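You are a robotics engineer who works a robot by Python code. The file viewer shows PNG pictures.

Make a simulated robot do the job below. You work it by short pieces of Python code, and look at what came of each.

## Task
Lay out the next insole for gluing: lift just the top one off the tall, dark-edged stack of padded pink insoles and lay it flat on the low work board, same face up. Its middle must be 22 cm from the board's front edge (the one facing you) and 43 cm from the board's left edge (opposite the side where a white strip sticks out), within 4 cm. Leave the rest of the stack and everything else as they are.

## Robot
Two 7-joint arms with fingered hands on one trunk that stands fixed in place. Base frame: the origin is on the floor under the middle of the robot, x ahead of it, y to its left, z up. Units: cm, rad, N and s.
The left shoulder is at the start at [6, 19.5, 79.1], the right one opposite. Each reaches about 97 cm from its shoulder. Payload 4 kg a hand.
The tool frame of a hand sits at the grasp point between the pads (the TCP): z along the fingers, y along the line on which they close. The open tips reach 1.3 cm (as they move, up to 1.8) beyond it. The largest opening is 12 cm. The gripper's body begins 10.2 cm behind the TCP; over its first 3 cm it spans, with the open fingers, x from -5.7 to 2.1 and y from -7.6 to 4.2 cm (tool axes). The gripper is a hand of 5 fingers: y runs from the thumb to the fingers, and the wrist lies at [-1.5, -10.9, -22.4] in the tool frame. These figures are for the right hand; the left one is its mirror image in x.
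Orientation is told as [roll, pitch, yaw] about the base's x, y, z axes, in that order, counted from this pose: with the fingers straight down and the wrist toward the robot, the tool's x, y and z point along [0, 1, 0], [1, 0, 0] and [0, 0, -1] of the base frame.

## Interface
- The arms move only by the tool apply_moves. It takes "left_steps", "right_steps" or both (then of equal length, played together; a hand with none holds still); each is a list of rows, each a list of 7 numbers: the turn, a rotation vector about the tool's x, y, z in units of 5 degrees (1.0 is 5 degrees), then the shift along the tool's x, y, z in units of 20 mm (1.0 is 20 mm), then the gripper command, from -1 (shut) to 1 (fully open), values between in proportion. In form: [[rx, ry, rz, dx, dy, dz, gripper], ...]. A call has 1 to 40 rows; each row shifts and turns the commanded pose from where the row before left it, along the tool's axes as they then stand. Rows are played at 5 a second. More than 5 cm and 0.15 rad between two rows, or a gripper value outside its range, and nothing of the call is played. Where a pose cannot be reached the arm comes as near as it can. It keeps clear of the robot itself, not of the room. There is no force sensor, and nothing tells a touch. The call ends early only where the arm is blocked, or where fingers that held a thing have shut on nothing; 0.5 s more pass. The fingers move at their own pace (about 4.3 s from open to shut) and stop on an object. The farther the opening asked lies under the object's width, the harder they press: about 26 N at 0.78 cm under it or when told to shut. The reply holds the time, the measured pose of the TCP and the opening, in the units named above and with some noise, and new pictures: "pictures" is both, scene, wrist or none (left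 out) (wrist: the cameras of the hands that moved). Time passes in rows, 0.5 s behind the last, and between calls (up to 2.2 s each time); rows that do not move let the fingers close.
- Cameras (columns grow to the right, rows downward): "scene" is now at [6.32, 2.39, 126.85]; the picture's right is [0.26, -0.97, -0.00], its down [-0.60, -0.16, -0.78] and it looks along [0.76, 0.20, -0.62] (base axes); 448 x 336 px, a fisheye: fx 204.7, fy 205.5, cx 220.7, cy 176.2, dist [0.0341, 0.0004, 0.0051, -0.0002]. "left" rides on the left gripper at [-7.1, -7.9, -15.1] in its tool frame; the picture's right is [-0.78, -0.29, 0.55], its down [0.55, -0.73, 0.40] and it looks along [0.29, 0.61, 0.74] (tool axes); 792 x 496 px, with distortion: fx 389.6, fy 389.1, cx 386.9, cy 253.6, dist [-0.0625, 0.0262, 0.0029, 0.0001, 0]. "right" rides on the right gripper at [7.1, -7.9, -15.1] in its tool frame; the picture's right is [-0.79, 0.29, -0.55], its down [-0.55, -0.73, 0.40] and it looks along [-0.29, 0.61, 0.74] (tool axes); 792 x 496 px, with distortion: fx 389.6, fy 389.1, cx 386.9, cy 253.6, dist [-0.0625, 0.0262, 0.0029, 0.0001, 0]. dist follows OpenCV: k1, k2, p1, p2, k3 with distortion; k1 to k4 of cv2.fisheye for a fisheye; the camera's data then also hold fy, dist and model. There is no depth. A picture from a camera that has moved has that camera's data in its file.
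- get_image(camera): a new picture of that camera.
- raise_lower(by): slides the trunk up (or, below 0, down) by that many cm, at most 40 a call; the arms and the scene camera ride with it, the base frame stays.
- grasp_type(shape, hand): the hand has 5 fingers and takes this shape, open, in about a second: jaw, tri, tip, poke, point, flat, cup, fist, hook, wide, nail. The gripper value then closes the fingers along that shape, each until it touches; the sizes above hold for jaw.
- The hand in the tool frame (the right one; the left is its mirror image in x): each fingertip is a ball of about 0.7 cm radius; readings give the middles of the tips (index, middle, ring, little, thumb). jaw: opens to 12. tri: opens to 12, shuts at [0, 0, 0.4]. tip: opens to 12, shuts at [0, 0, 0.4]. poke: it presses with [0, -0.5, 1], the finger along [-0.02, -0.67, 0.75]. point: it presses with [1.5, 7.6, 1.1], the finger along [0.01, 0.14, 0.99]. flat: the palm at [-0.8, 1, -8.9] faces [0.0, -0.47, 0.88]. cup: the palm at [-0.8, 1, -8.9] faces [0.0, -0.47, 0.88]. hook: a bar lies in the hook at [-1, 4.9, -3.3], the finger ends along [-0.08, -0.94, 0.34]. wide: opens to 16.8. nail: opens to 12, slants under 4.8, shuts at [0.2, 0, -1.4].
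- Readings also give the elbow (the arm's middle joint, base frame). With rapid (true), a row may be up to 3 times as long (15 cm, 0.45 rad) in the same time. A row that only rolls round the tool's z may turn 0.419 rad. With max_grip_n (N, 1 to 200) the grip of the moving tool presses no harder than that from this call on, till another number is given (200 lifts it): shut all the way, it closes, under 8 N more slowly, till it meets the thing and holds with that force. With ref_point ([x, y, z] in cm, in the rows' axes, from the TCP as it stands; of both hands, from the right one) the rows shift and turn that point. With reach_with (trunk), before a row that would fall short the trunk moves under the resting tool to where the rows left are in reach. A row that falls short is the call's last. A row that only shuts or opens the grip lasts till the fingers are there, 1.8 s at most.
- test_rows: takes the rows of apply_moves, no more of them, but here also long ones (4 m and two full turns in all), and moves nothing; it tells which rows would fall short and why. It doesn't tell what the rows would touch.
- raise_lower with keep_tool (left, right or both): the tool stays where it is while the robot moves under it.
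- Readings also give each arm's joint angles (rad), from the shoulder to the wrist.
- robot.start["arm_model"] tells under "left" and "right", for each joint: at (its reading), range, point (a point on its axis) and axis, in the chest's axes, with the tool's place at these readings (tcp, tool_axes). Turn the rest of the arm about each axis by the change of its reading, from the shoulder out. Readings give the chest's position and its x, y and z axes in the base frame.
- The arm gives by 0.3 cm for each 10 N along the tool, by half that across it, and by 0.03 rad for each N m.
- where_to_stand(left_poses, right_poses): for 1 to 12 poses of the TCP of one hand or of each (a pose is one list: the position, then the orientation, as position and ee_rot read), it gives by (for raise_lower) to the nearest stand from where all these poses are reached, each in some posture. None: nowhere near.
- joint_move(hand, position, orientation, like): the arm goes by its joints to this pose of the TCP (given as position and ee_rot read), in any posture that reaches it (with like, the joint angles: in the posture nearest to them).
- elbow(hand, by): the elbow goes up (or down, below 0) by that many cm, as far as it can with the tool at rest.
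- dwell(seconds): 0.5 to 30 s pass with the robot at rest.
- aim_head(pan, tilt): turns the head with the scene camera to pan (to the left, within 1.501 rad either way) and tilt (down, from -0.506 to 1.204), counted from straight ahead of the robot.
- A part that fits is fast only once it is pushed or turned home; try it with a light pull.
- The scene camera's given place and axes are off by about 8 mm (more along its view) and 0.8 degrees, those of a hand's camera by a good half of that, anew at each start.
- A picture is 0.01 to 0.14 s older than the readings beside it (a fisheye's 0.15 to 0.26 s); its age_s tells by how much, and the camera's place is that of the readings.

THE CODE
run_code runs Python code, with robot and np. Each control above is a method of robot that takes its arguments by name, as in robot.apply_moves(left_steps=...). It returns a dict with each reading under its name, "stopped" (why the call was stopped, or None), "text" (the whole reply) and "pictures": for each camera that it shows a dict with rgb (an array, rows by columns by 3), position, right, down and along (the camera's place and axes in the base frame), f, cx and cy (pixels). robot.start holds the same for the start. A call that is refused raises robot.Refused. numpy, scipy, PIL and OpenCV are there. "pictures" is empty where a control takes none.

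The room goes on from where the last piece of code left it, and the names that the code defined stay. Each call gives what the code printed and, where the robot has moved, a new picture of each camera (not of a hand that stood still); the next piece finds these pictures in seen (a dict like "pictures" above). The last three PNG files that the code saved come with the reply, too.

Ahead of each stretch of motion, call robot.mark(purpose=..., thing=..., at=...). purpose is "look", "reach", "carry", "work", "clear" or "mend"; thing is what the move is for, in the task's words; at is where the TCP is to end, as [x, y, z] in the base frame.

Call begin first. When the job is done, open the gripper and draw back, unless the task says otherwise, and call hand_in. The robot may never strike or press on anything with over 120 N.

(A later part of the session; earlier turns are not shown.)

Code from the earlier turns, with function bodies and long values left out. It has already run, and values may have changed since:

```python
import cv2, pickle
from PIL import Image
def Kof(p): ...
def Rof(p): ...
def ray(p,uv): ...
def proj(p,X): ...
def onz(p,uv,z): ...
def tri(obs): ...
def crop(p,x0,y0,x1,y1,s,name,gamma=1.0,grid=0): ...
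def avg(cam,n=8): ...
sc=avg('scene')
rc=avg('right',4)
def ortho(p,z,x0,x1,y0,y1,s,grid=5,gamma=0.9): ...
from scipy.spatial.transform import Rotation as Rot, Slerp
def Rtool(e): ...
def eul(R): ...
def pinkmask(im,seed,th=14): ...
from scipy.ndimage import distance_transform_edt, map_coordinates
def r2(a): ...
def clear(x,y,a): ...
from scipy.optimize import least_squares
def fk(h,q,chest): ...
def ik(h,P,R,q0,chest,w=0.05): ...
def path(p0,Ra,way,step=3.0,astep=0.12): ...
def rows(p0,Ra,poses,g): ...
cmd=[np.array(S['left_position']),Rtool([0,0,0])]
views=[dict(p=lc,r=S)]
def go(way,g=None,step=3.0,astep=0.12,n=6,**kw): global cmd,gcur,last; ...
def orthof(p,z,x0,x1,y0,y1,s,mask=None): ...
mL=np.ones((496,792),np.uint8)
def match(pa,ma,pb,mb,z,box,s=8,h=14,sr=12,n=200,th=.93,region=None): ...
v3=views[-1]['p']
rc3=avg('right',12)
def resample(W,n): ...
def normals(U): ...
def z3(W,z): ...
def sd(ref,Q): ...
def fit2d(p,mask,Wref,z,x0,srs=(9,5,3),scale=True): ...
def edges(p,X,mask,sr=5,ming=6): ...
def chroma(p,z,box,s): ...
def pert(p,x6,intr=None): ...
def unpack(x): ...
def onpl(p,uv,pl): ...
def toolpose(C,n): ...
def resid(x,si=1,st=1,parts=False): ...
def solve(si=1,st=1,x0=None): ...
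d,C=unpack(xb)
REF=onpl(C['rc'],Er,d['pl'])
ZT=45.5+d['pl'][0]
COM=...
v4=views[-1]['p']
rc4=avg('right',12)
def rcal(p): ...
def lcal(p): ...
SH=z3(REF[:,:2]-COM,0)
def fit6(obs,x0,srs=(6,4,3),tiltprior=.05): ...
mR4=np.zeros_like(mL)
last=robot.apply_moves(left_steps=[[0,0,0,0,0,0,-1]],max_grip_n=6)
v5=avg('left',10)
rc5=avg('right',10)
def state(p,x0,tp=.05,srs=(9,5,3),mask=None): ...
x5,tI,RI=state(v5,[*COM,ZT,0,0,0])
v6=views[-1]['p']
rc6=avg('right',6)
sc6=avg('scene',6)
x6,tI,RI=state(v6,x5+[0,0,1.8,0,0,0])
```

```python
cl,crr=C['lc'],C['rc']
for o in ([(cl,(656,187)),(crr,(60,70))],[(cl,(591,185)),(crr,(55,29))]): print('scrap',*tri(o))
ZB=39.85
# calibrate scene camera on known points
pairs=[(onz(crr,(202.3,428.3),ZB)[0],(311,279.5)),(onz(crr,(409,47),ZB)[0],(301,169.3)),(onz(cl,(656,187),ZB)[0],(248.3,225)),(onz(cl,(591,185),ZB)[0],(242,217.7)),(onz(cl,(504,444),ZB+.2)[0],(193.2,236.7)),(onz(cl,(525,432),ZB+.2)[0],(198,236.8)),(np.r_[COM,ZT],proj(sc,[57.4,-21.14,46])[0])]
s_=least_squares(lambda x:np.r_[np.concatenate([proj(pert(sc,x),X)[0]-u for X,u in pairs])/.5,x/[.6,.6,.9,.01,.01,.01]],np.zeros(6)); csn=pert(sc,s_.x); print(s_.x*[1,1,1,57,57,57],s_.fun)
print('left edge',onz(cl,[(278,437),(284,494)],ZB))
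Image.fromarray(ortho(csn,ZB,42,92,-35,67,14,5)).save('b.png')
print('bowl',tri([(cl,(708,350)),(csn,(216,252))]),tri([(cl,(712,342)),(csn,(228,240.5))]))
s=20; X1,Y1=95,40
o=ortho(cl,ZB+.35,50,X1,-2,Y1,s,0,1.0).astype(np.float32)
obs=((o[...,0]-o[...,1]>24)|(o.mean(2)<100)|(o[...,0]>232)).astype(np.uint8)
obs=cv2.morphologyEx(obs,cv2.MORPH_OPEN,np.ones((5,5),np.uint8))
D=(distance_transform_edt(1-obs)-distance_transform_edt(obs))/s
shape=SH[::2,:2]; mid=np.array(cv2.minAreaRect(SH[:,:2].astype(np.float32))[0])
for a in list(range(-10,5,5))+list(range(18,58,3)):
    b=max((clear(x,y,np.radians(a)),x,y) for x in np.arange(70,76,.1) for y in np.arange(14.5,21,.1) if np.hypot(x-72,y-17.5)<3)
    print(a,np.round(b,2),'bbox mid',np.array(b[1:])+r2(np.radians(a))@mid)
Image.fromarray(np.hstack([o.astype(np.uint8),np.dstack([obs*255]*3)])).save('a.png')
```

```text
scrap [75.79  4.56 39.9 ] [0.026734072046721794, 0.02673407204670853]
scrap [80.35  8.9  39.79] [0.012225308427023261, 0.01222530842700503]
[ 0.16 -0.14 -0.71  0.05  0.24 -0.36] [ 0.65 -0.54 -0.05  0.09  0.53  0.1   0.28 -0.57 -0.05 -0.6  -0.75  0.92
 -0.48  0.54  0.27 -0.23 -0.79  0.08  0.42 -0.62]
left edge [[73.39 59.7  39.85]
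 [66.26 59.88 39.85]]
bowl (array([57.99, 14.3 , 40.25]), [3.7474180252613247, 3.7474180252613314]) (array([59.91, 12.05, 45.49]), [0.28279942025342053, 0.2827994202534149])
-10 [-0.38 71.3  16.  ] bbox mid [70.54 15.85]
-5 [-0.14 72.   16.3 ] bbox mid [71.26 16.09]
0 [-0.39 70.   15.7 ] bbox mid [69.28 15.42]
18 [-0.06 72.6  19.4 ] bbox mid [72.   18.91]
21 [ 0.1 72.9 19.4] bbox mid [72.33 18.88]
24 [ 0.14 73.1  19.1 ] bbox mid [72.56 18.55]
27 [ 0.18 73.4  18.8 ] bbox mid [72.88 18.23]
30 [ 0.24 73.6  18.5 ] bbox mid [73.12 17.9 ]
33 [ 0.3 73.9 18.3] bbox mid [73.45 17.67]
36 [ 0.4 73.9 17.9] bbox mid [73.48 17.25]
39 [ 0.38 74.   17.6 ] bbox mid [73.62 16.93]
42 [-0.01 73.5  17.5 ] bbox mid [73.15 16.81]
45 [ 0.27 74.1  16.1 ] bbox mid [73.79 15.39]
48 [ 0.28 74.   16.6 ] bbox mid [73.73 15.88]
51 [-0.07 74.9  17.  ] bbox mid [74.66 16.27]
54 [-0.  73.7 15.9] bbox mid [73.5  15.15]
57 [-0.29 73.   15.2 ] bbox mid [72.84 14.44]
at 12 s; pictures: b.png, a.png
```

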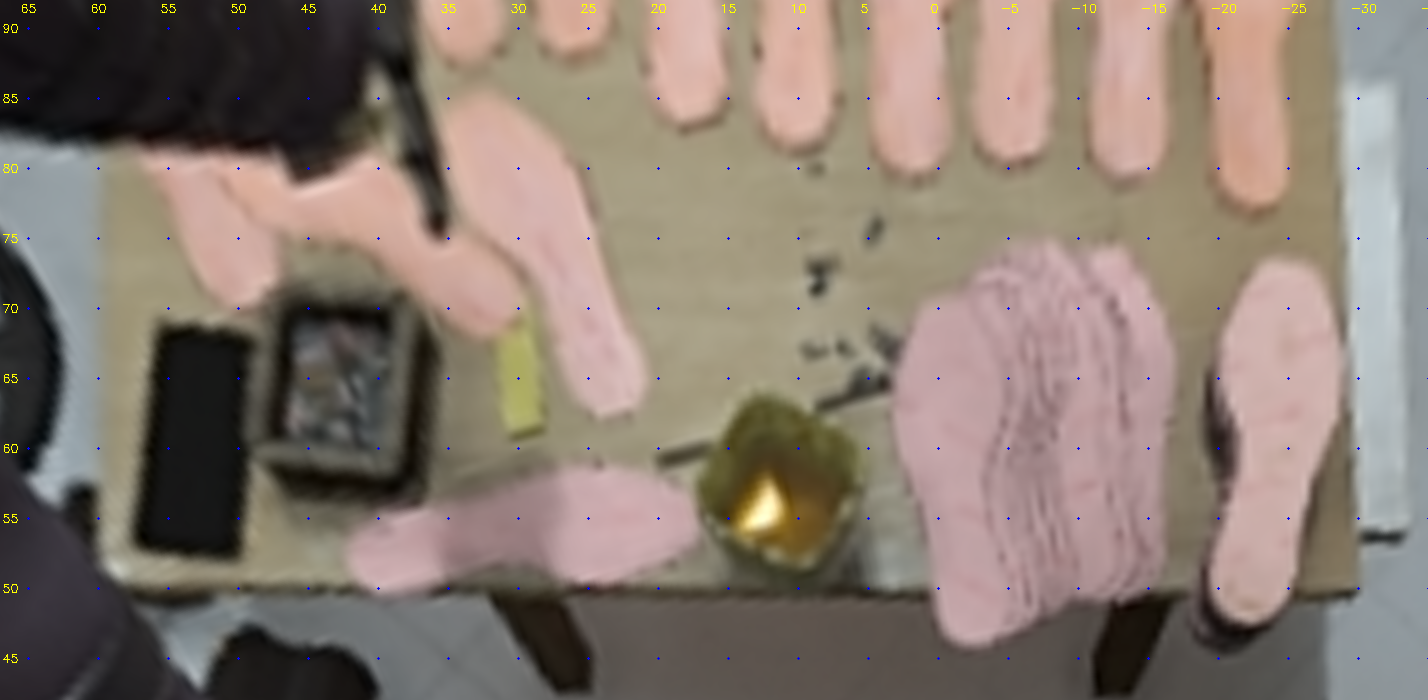

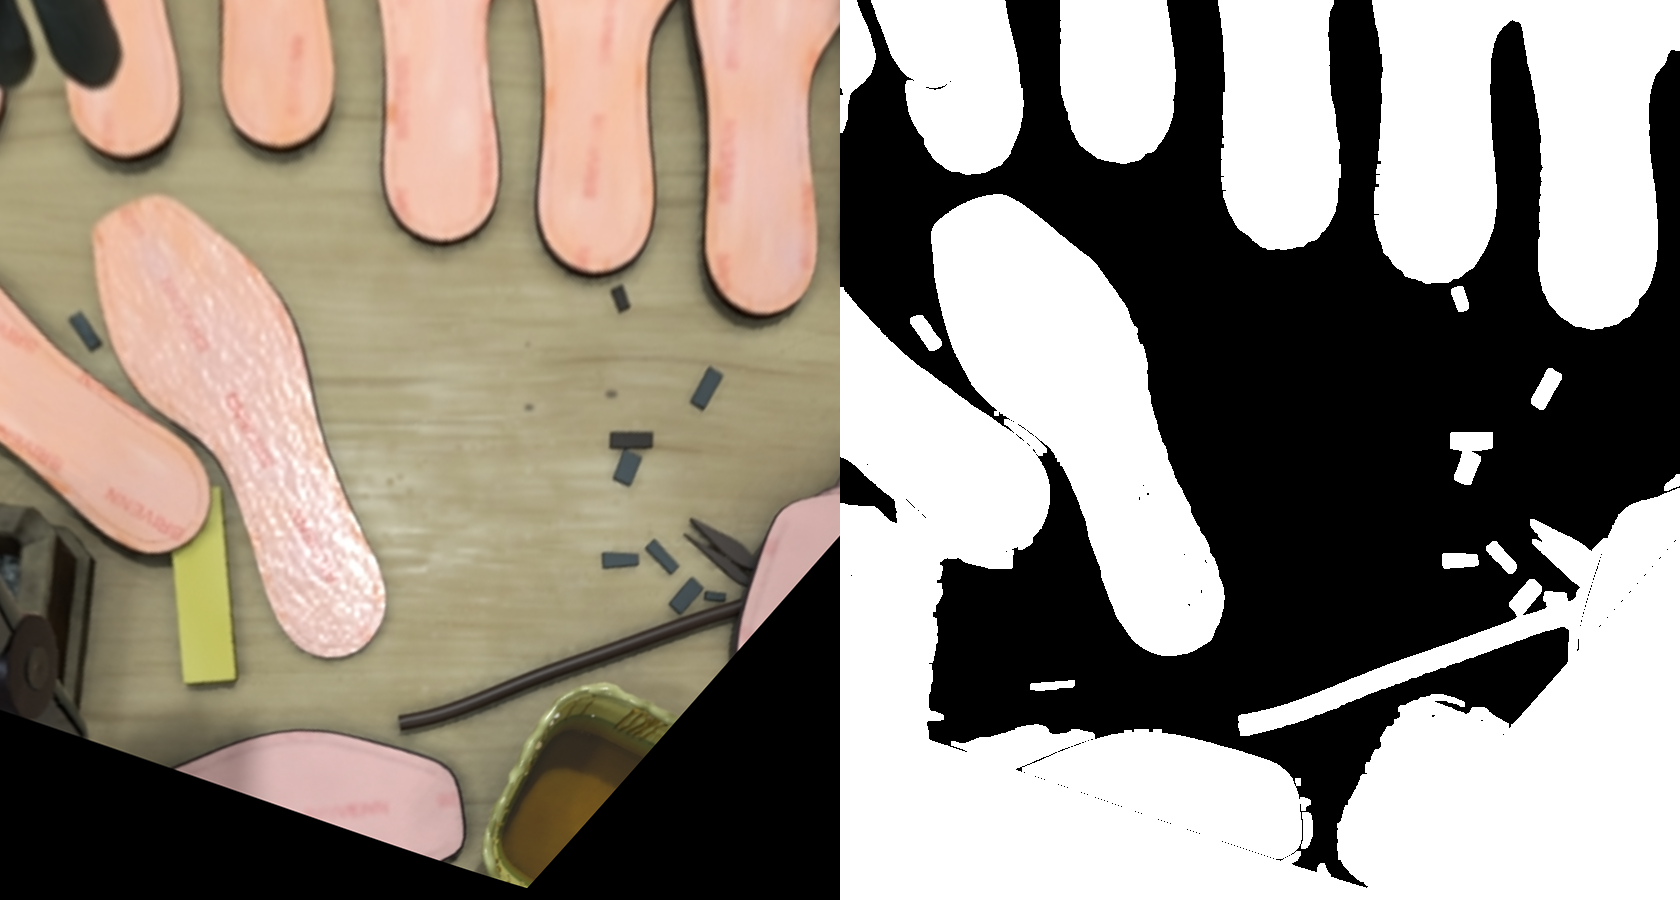

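```python
AT=np.radians(36); PT_=np.array([73.9,17.9])
Rz=Rot.from_euler('z',AT-x6[5]).as_matrix()
Rp=Rz@cmd[1]; off=Rp@tI; pp=np.r_[PT_-off[:2],0]; print(pp,eul(Rp),off)
def Rmid(f): return Rot.from_euler('z',f*(AT-x6[5])).as_matrix()@cmd[1]
from scipy.interpolate import PchipInterpolator
K=np.array([cmd[0],[55.4,-21.0,50.3],[57.5,-16,51.3],[67,2,51.2],[71.2,13.5,50.2],[pp[0]+.2,pp[1]-.2,47.6],[pp[0],pp[1],43.6]])
dk=np.r_[0,np.cumsum(np.linalg.norm(np.diff(K,axis=0),axis=1))]; F=PchipInterpolator(dk,K); Fa=PchipInterpolator(dk,[0,0,.1,.65,.97,1,1])
u=np.linspace(0,1,27)[1:]; sarc=dk[-1]*(1-np.cos(np.pi*u))/2
way=[(F(a),Rmid(float(Fa(a)))) for a in sarc]
tr=robot.test_rows(left_steps=rows(cmd[0],cmd[1],way+[(np.r_[pp[:2],41],Rp)],-1))['text']; print(tr)
if tr.startswith('every row'):
    robot.mark(purpose="carry",thing="top insole",at=[float(pp[0]),float(pp[1]),41.1])
    r=go(way,step=4.5,n=10)
    v7=views[-1]['p']
    Ri=Rp@RI; x7,tI7,RI7=state(v7,np.r_[cmd[0]+Rp@tI,Rot.from_matrix(Ri).as_rotvec()])
    crop(v7,150,120,700,496,2.6,'a.png',0.8,0)
```

```text
[71.81 16.2   0.  ] [ 0.   -0.02 -1.2 ] [ 2.09  1.7  -0.27]
every row is in reach
left fingertips at the last pose, as now bent (base frame): [[72.1, 12.9, 40.6], [73.7, 13.4, 40.6], [73.8, 17.8, 48.8], [75.0, 18.2, 49.4], [70.5, 19.4, 40.6]]
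t: 17.4
left_position: [71.7, 16.09, 43.73]
left_ee_rot: [-0.001, -0.016, -1.197]
left_width: 5.19
left_shape: tri
left_fingertips: [[-0.95, 3.25, 0.53], [0.78, 3.27, 0.52], [2.53, -0.59, -7.78], [3.84, -0.63, -8.46], [0.02, -3.48, 0.37]]
left_joint angles: [-0.023, 1.183, -0.468, 1.286, -2.044, -0.843, 0.955]
left_elbow: [39.8, 23.89, 88.54]
right_position: [52.51, -31.05, 68.19]
right_ee_rot: [0.001, 0.001, -0.002]
right_width: 11.94
right_shape: jaw
right_fingertips: [[0.57, 6.73, 0.49], [-1.11, 6.71, 0.55], [-2.79, 6.65, 0.02], [-4.27, 6.9, -1.82], [0.01, -6.62, 0.21]]
right_joint angles: [0.197, 0.045, -0.012, 2.368, -1.443, 0.143, 1.063]
right_elbow: [11.65, -32.42, 111.59]
left joints allow a turn about the tool's z of: [0.524, -0.524]
trunk travel left (down, up): [-21.3, 37.7]
chest position: [0.11, 0.07, 79.07]
chest axes: [[1.0, 0.0, -0.0022], [0.0, 1.0, 0.0003], [0.0022, -0.0003, 1.0]]
head pan, tilt: [0.26, 0.67]
tcp [71.74 16.12 43.76] [ -0.04  -0.84 -68.56]
insole [73.83 17.7  43.27] [ 1.33  2.47 36.61] [154] 0.012 tips over face [-0.11, -0.02, -0.08]
at 17 s; pictures: scene, left, a.png
```

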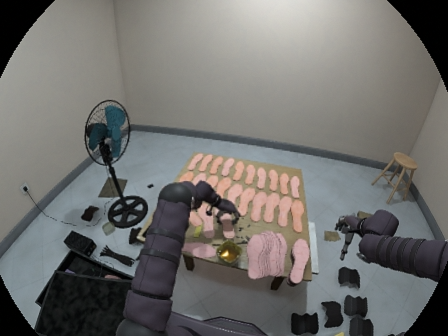

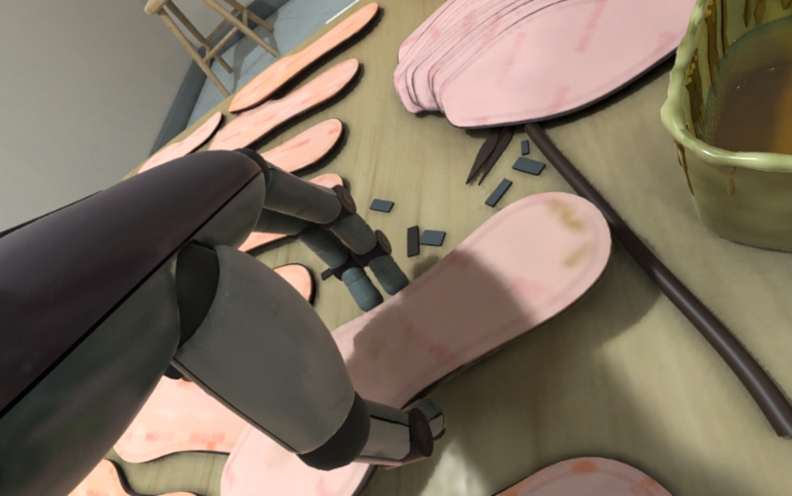

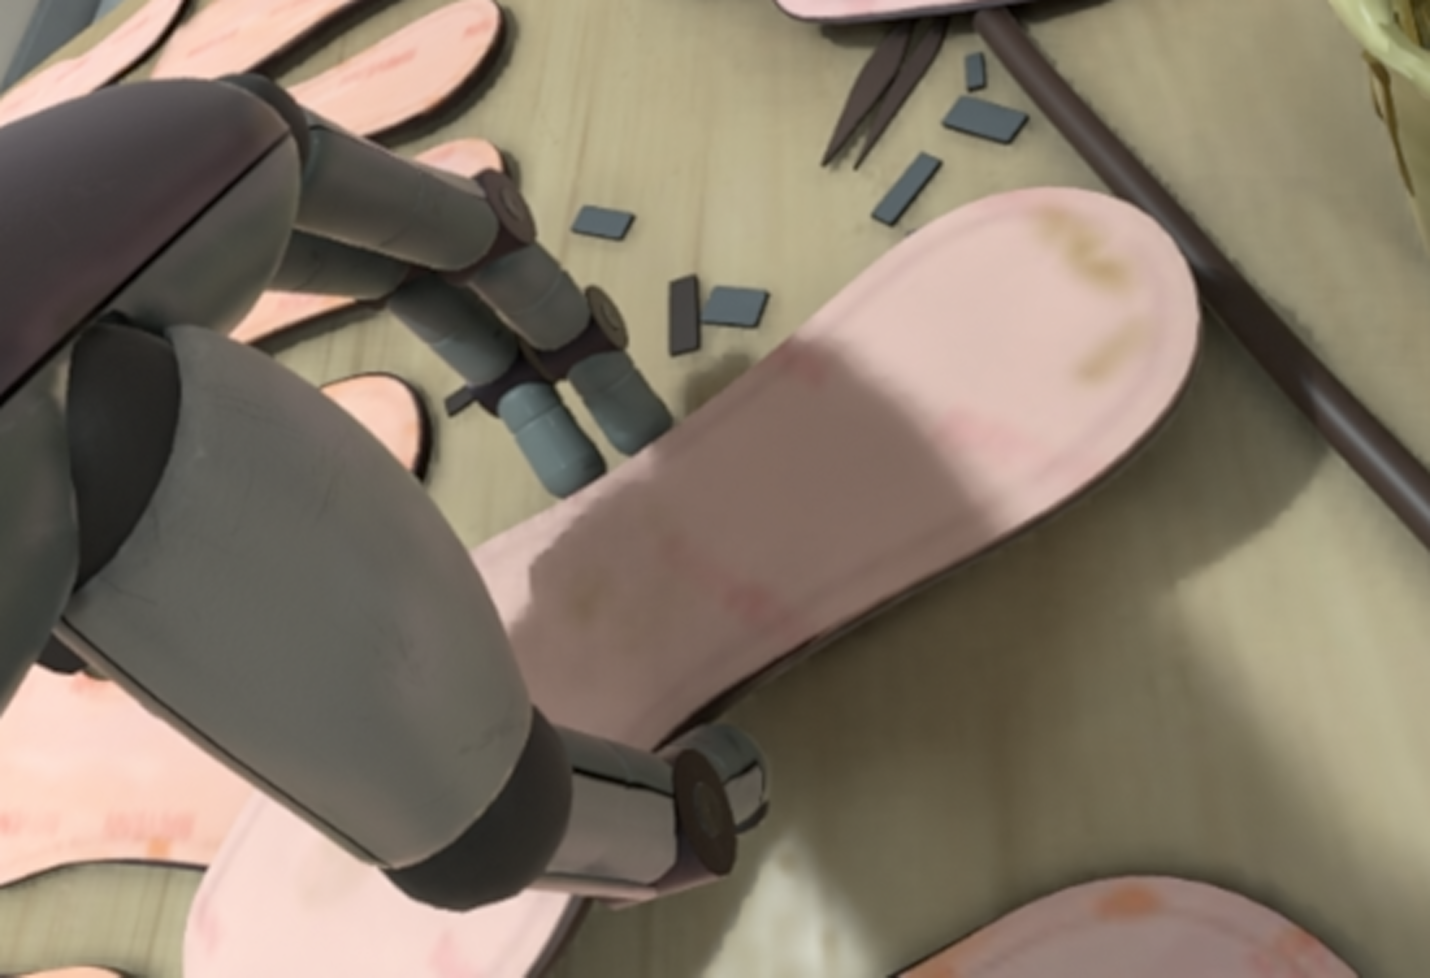

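```python
c7=lcal(v7); Q7=SH@Rot.from_rotvec(x7[3:]).as_matrix().T+x7[:3]
for a,b in (((656,187),(381.5,205.5)),((639,226),(412.8,241)),((647,237),(432.5,237.6)),((730,270),(528.8,166)),((699.5,261.5),(498.5,192.5))):
    print(*tri([(cl,a),(c7,b)]),onz(c7,b,ZB+.1)-onz(cl,a,ZB+.1))
tl=[]
for p in (cl,c7):
    o=ortho(p,ZB+.4,56,90,3,30,30,2)
    cv2.polylines(o,[np.c_[(30-Q7[:,1])*30,(90-Q7[:,0])*30].astype(np.int32)],True,(255,0,0),1); tl.append(o)
Image.fromarray(np.hstack(tl)).save('a.png')
Image.fromarray(np.dstack([tl[0][...,0],tl[1][...,0],tl[1][...,0]])).save('b.png')
```

```text
[75.7   4.53 39.9 ] [0.1082977394810779, 0.10829773948108527] [[-0.25  0.    0.  ]]
[72.99  8.4  40.03] [0.0690282516270505, 0.06902825162705437] [[-0.14 -0.05  0.  ]]
[71.56  8.6  40.07] [0.06368759865279715, 0.06368759865282952] [[-0.13 -0.05  0.  ]]
[65.19  5.68 40.06] [0.06951923797107631, 0.06951923797108496] [[-0.15 -0.    0.  ]]
[67.1   6.89 40.09] [0.022926469201726342, 0.0229264692017508] [[-0.05 -0.06  0.  ]]
at 17 s; pictures: a.png, b.png
```

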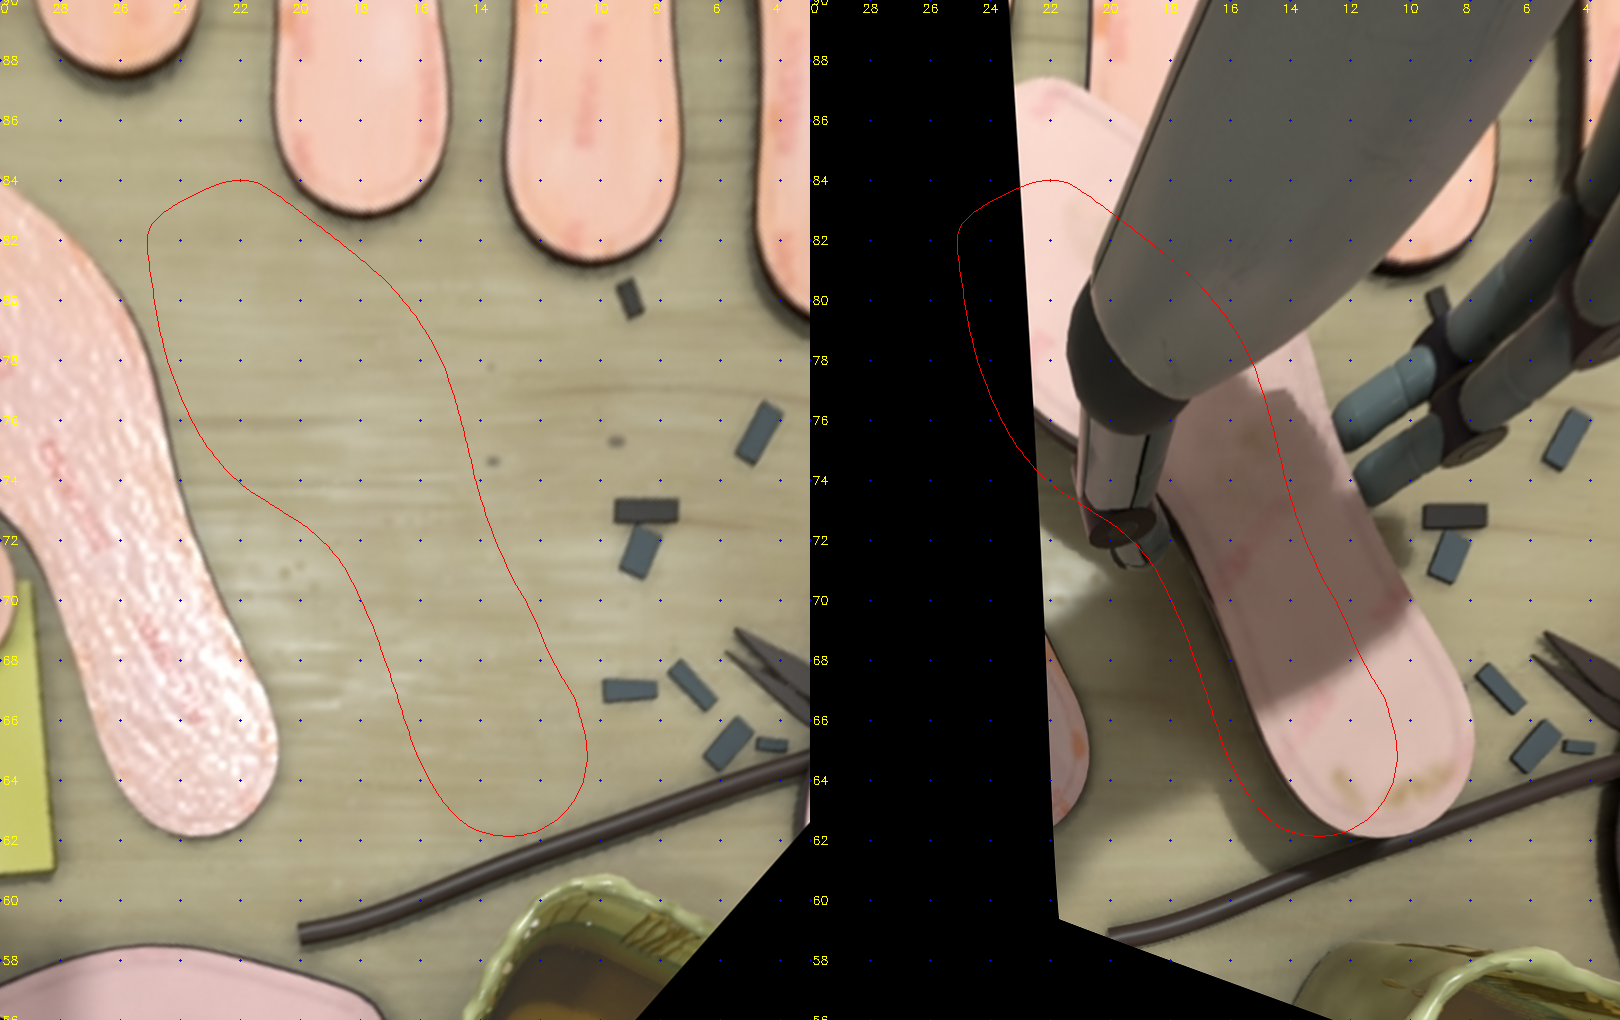

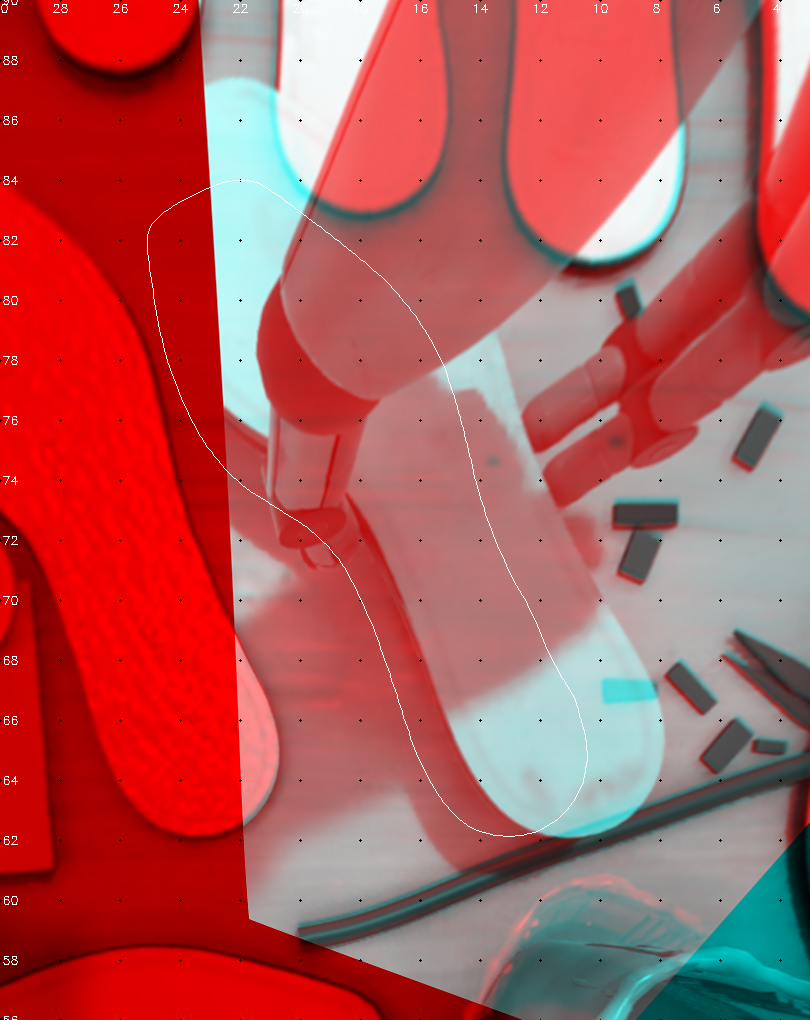

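```python
pe=np.array([cmd[0][0]+.02,cmd[0][1]+.1,41.03])
r=go([(pe+[0,0,.9],cmd[1]),(pe+[0,0,.3],cmd[1]),(pe,cmd[1])],step=0.9,n=10)
v8=views[-1]['p']; x8,_,_=state(v8,x7+[0,.1,-2.6,0,-.02,0])
crop(v8,150,120,700,496,2.6,'a.png',0.8,0)
```

```text
t: 18.6
left_position: [71.79, 16.35, 41.28]
left_ee_rot: [-0.001, -0.014, -1.196]
left_width: 5.19
left_shape: tri
left_fingertips: [[-0.95, 3.25, 0.53], [0.78, 3.27, 0.52], [2.53, -0.59, -7.78], [3.84, -0.63, -8.46], [-0.16, -3.47, 0.42]]
left_joint angles: [0.012, 1.229, -0.44, 1.248, -2.051, -0.824, 0.944]
left_elbow: [40.59, 24.2, 86.5]
right_position: [52.67, -31.11, 68.34]
right_ee_rot: [0.001, 0.001, -0.002]
right_width: 11.94
right_shape: jaw
right_fingertips: [[0.57, 6.73, 0.49], [-1.11, 6.71, 0.55], [-2.79, 6.65, 0.02], [-4.27, 6.9, -1.82], [0.01, -6.62, 0.21]]
right_joint angles: [0.195, 0.044, -0.009, 2.367, -1.426, 0.147, 1.047]
right_elbow: [11.17, -32.58, 111.49]
left joints allow a turn about the tool's z of: [0.524, -0.524]
trunk travel left (down, up): [-21.3, 37.7]
chest position: [0.18, -0.08, 79.2]
chest axes: [[1.0, 0.0001, -0.0018], [-0.0001, 1.0, 0.0003], [0.0018, -0.0003, 1.0]]
head pan, tilt: [0.26, 0.67]
tcp [71.84 16.31 41.39] [ -0.04  -0.8  -68.45]
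insole [73.9  17.88 40.89] [ 0.91  1.63 37.1 ] [154] 0.01 tips over face [-0.07, -0.01, -0.08]
at 19 s; pictures: scene, left, a.png
```

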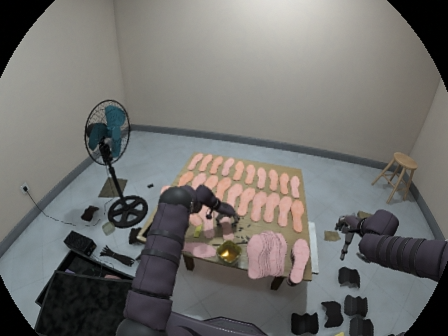

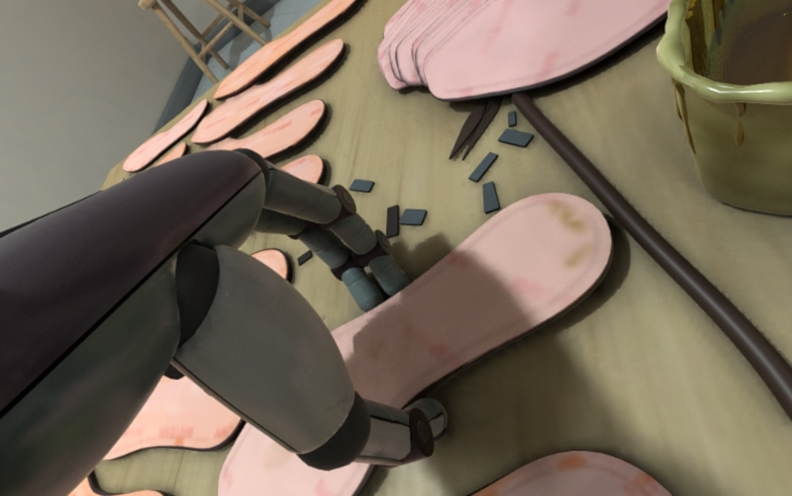

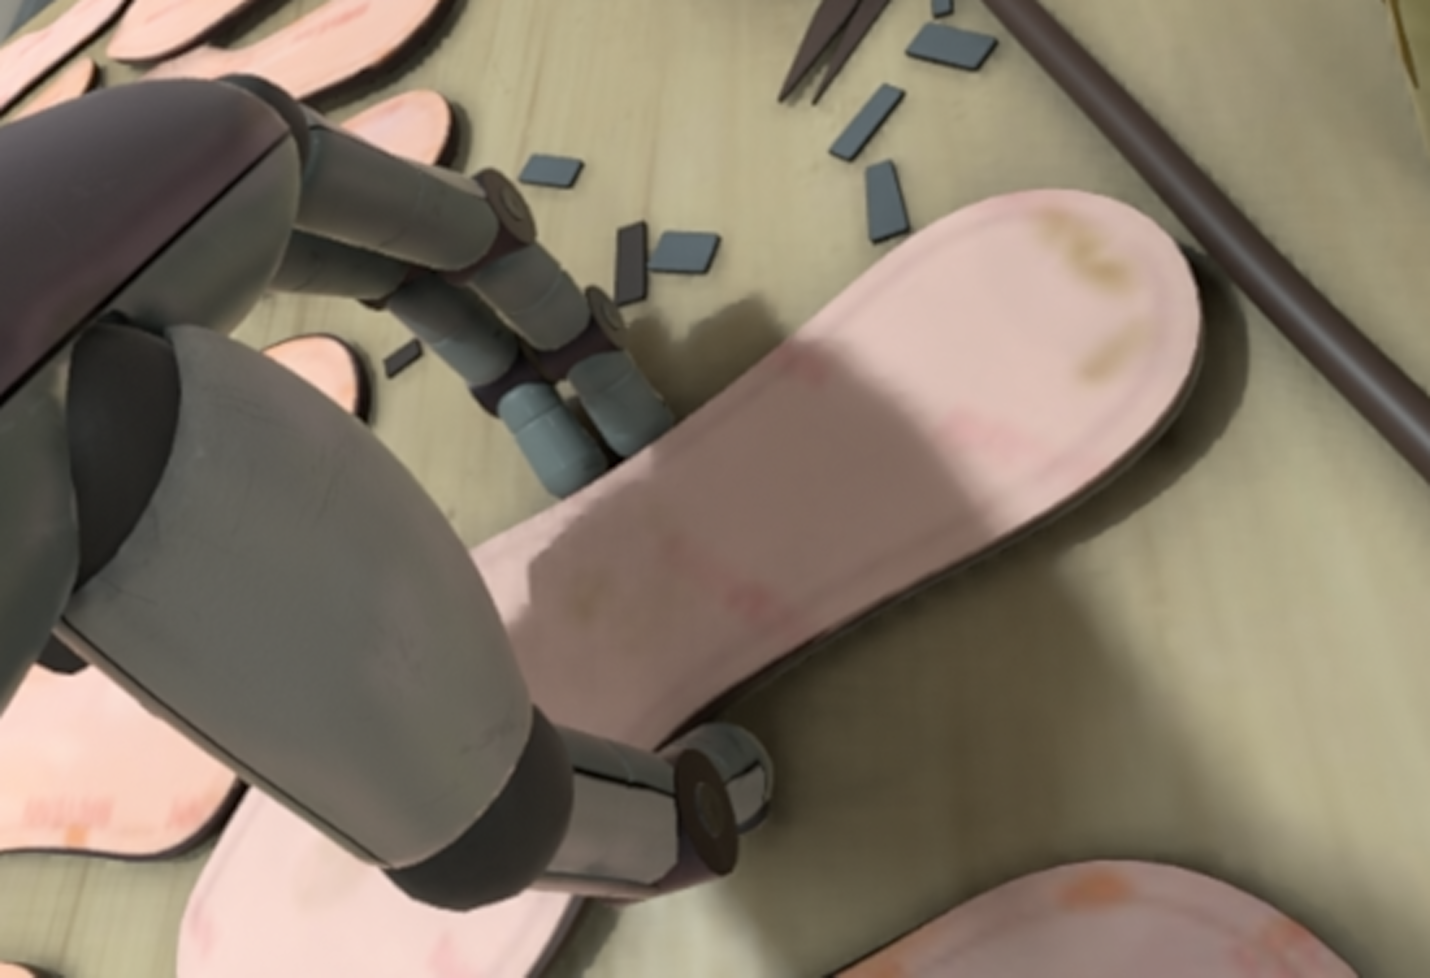

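```python
pend=np.array([63,23,60.]); Rend=Rtool([0,0,-0.7])
robot.mark(purpose="clear",thing="top insole",at=[float(v) for v in pend])
ps=path(cmd[0],cmd[1],[(cmd[0]+[0,0,.8],cmd[1]),(cmd[0]+[0,0,2.5],cmd[1]),(cmd[0]+[-.2,.2,5.5],cmd[1]),(pend,Rend)],2.6,.1)
rw=rows(cmd[0],cmd[1],ps,np.linspace(.2,1,len(ps)))
tr=robot.test_rows(left_steps=rw)['text']; print(tr)
last=robot.apply_moves(left_steps=[[0,0,0,0,0,0,.18]]); print(last['left_width'],last['left_position'],last['stopped'])
if last['left_width']>6.4 and tr.startswith('every row'):
    last=robot.apply_moves(left_steps=rw); cmd=[pend,Rend]; gcur=1; print(last['text'])
    v9=avg('left',8); rc9=avg('right',8); sc9=avg('scene',8)
    x9,_,_=state(v9,[73.9,17.9,40.55,0,0,np.radians(37)],srs=(6,4,3))
    Image.fromarray(np.hstack([ortho(p,ZB+.5,46,92,0,36,20,2) for p in (cl,lcal(v9))])).save('a.png')
    Image.fromarray(np.hstack([ortho(rcal(p),45.4,42,74,-32,-2,24,2) for p in (rc,rc9)])).save('b.png')
    crop(sc9,125,140,330,300,6,'c.png',.85)
```

```text
every row is in reach
left fingertips at the last pose, as now bent (base frame): [[64.8, 20.2, 59.5], [66.0, 21.5, 59.5], [64.1, 25.3, 67.8], [64.9, 26.3, 68.4], [60.2, 25.2, 59.6]]
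6.86 [71.7, 16.44, 41.27] None
t: 23.0
left_position: [62.9, 23.01, 59.97]
left_ee_rot: [0.002, -0.003, -0.7]
left_width: 11.98
left_shape: tri
left_fingertips: [[-0.76, 6.68, 0.46], [0.92, 6.68, 0.55], [2.37, -0.9, -6.48], [3.79, -1.06, -7.38], [0.01, -6.68, 0.09]]
left_joint angles: [-0.171, 0.559, -0.527, 1.958, -1.948, -0.503, 1.098]
left_elbow: [27.59, 27.74, 106.15]
right_position: [52.68, -31.11, 68.29]
right_ee_rot: [0.001, 0.003, -0.002]
right_width: 11.94
right_shape: jaw
right_fingertips: [[0.57, 6.73, 0.49], [-1.11, 6.71, 0.55], [-2.79, 6.65, 0.02], [-4.27, 6.9, -1.82], [0.01, -6.62, 0.21]]
right_joint angles: [0.197, 0.047, -0.012, 2.367, -1.449, 0.143, 1.066]
right_elbow: [11.4, -32.34, 111.74]
left joints allow a turn about the tool's z of: [5.061, -0.349]
trunk travel left (down, up): [-21.3, 37.7]
chest position: [0.29, -0.1, 79.09]
chest axes: [[1.0, 0.0, -0.0017], [0.0, 1.0, 0.0001], [0.0017, -0.0001, 1.0]]
head pan, tilt: [0.26, 0.67]
tcp [62.82 22.99 60.06] [  0.01  -0.12 -40.12]
insole [73.92 17.65 40.32] [-0.01 -0.44 37.8 ] [259] 0.011 tips over face [19.33, 19.22, 19.69]
at 23 s; pictures: scene, left, a.png, b.png, c.png
```

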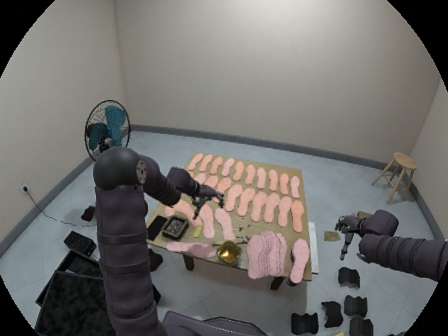

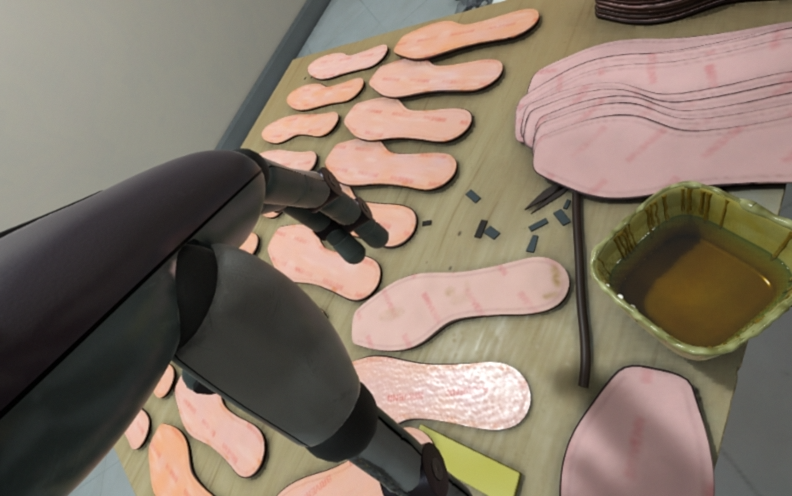

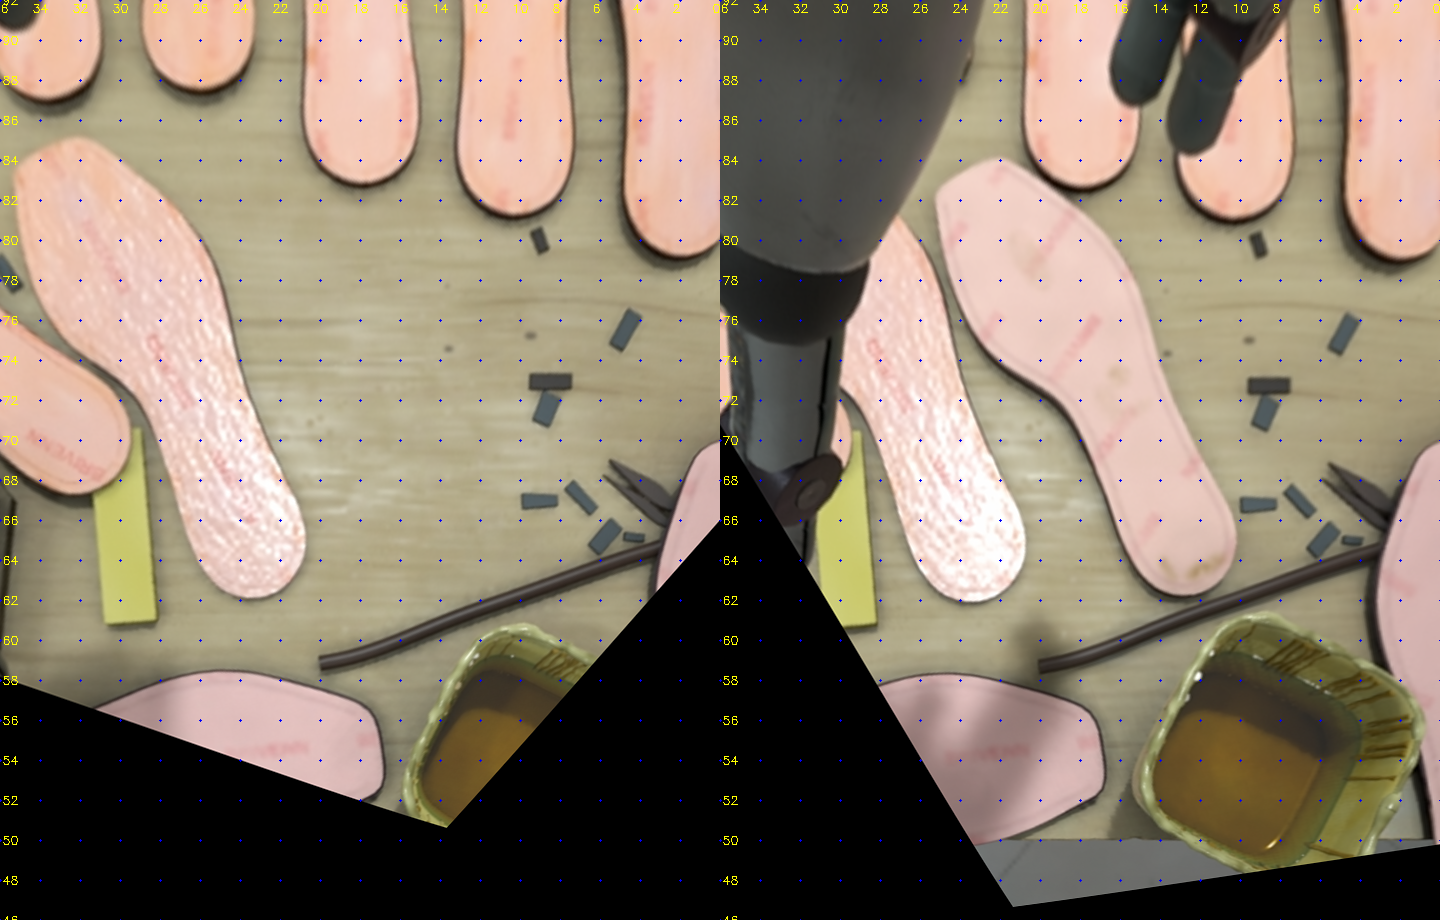

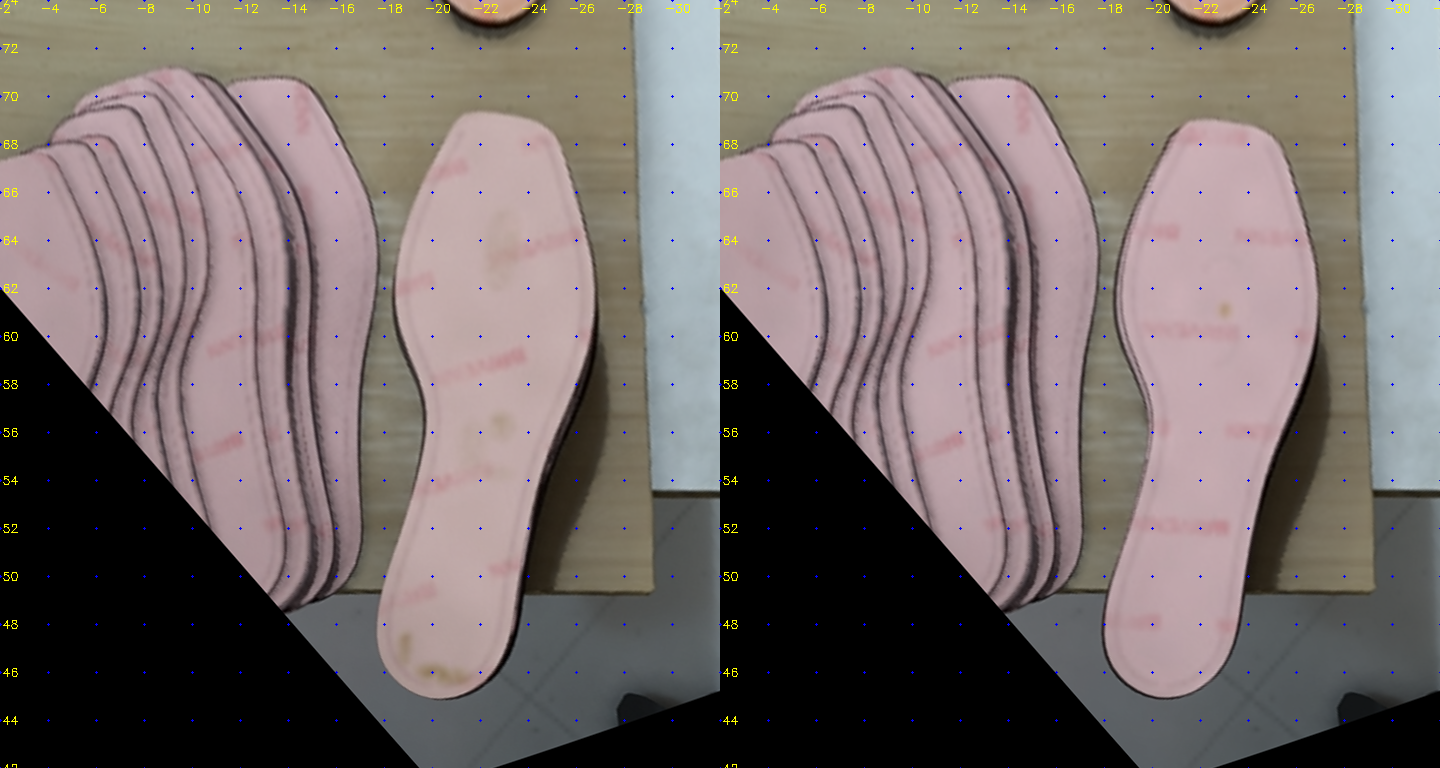

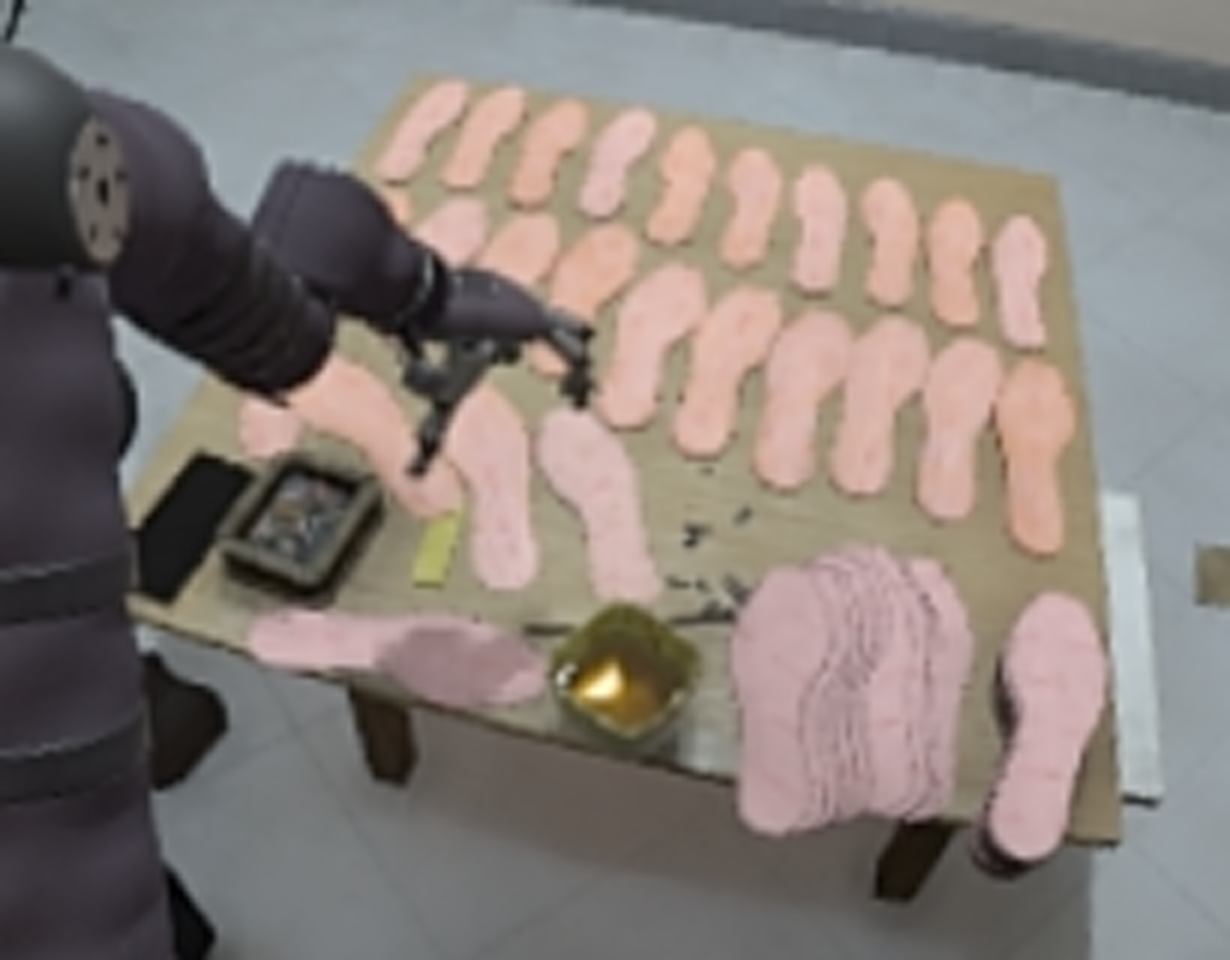

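Request:
hand_in()

```text
Handed in.
```

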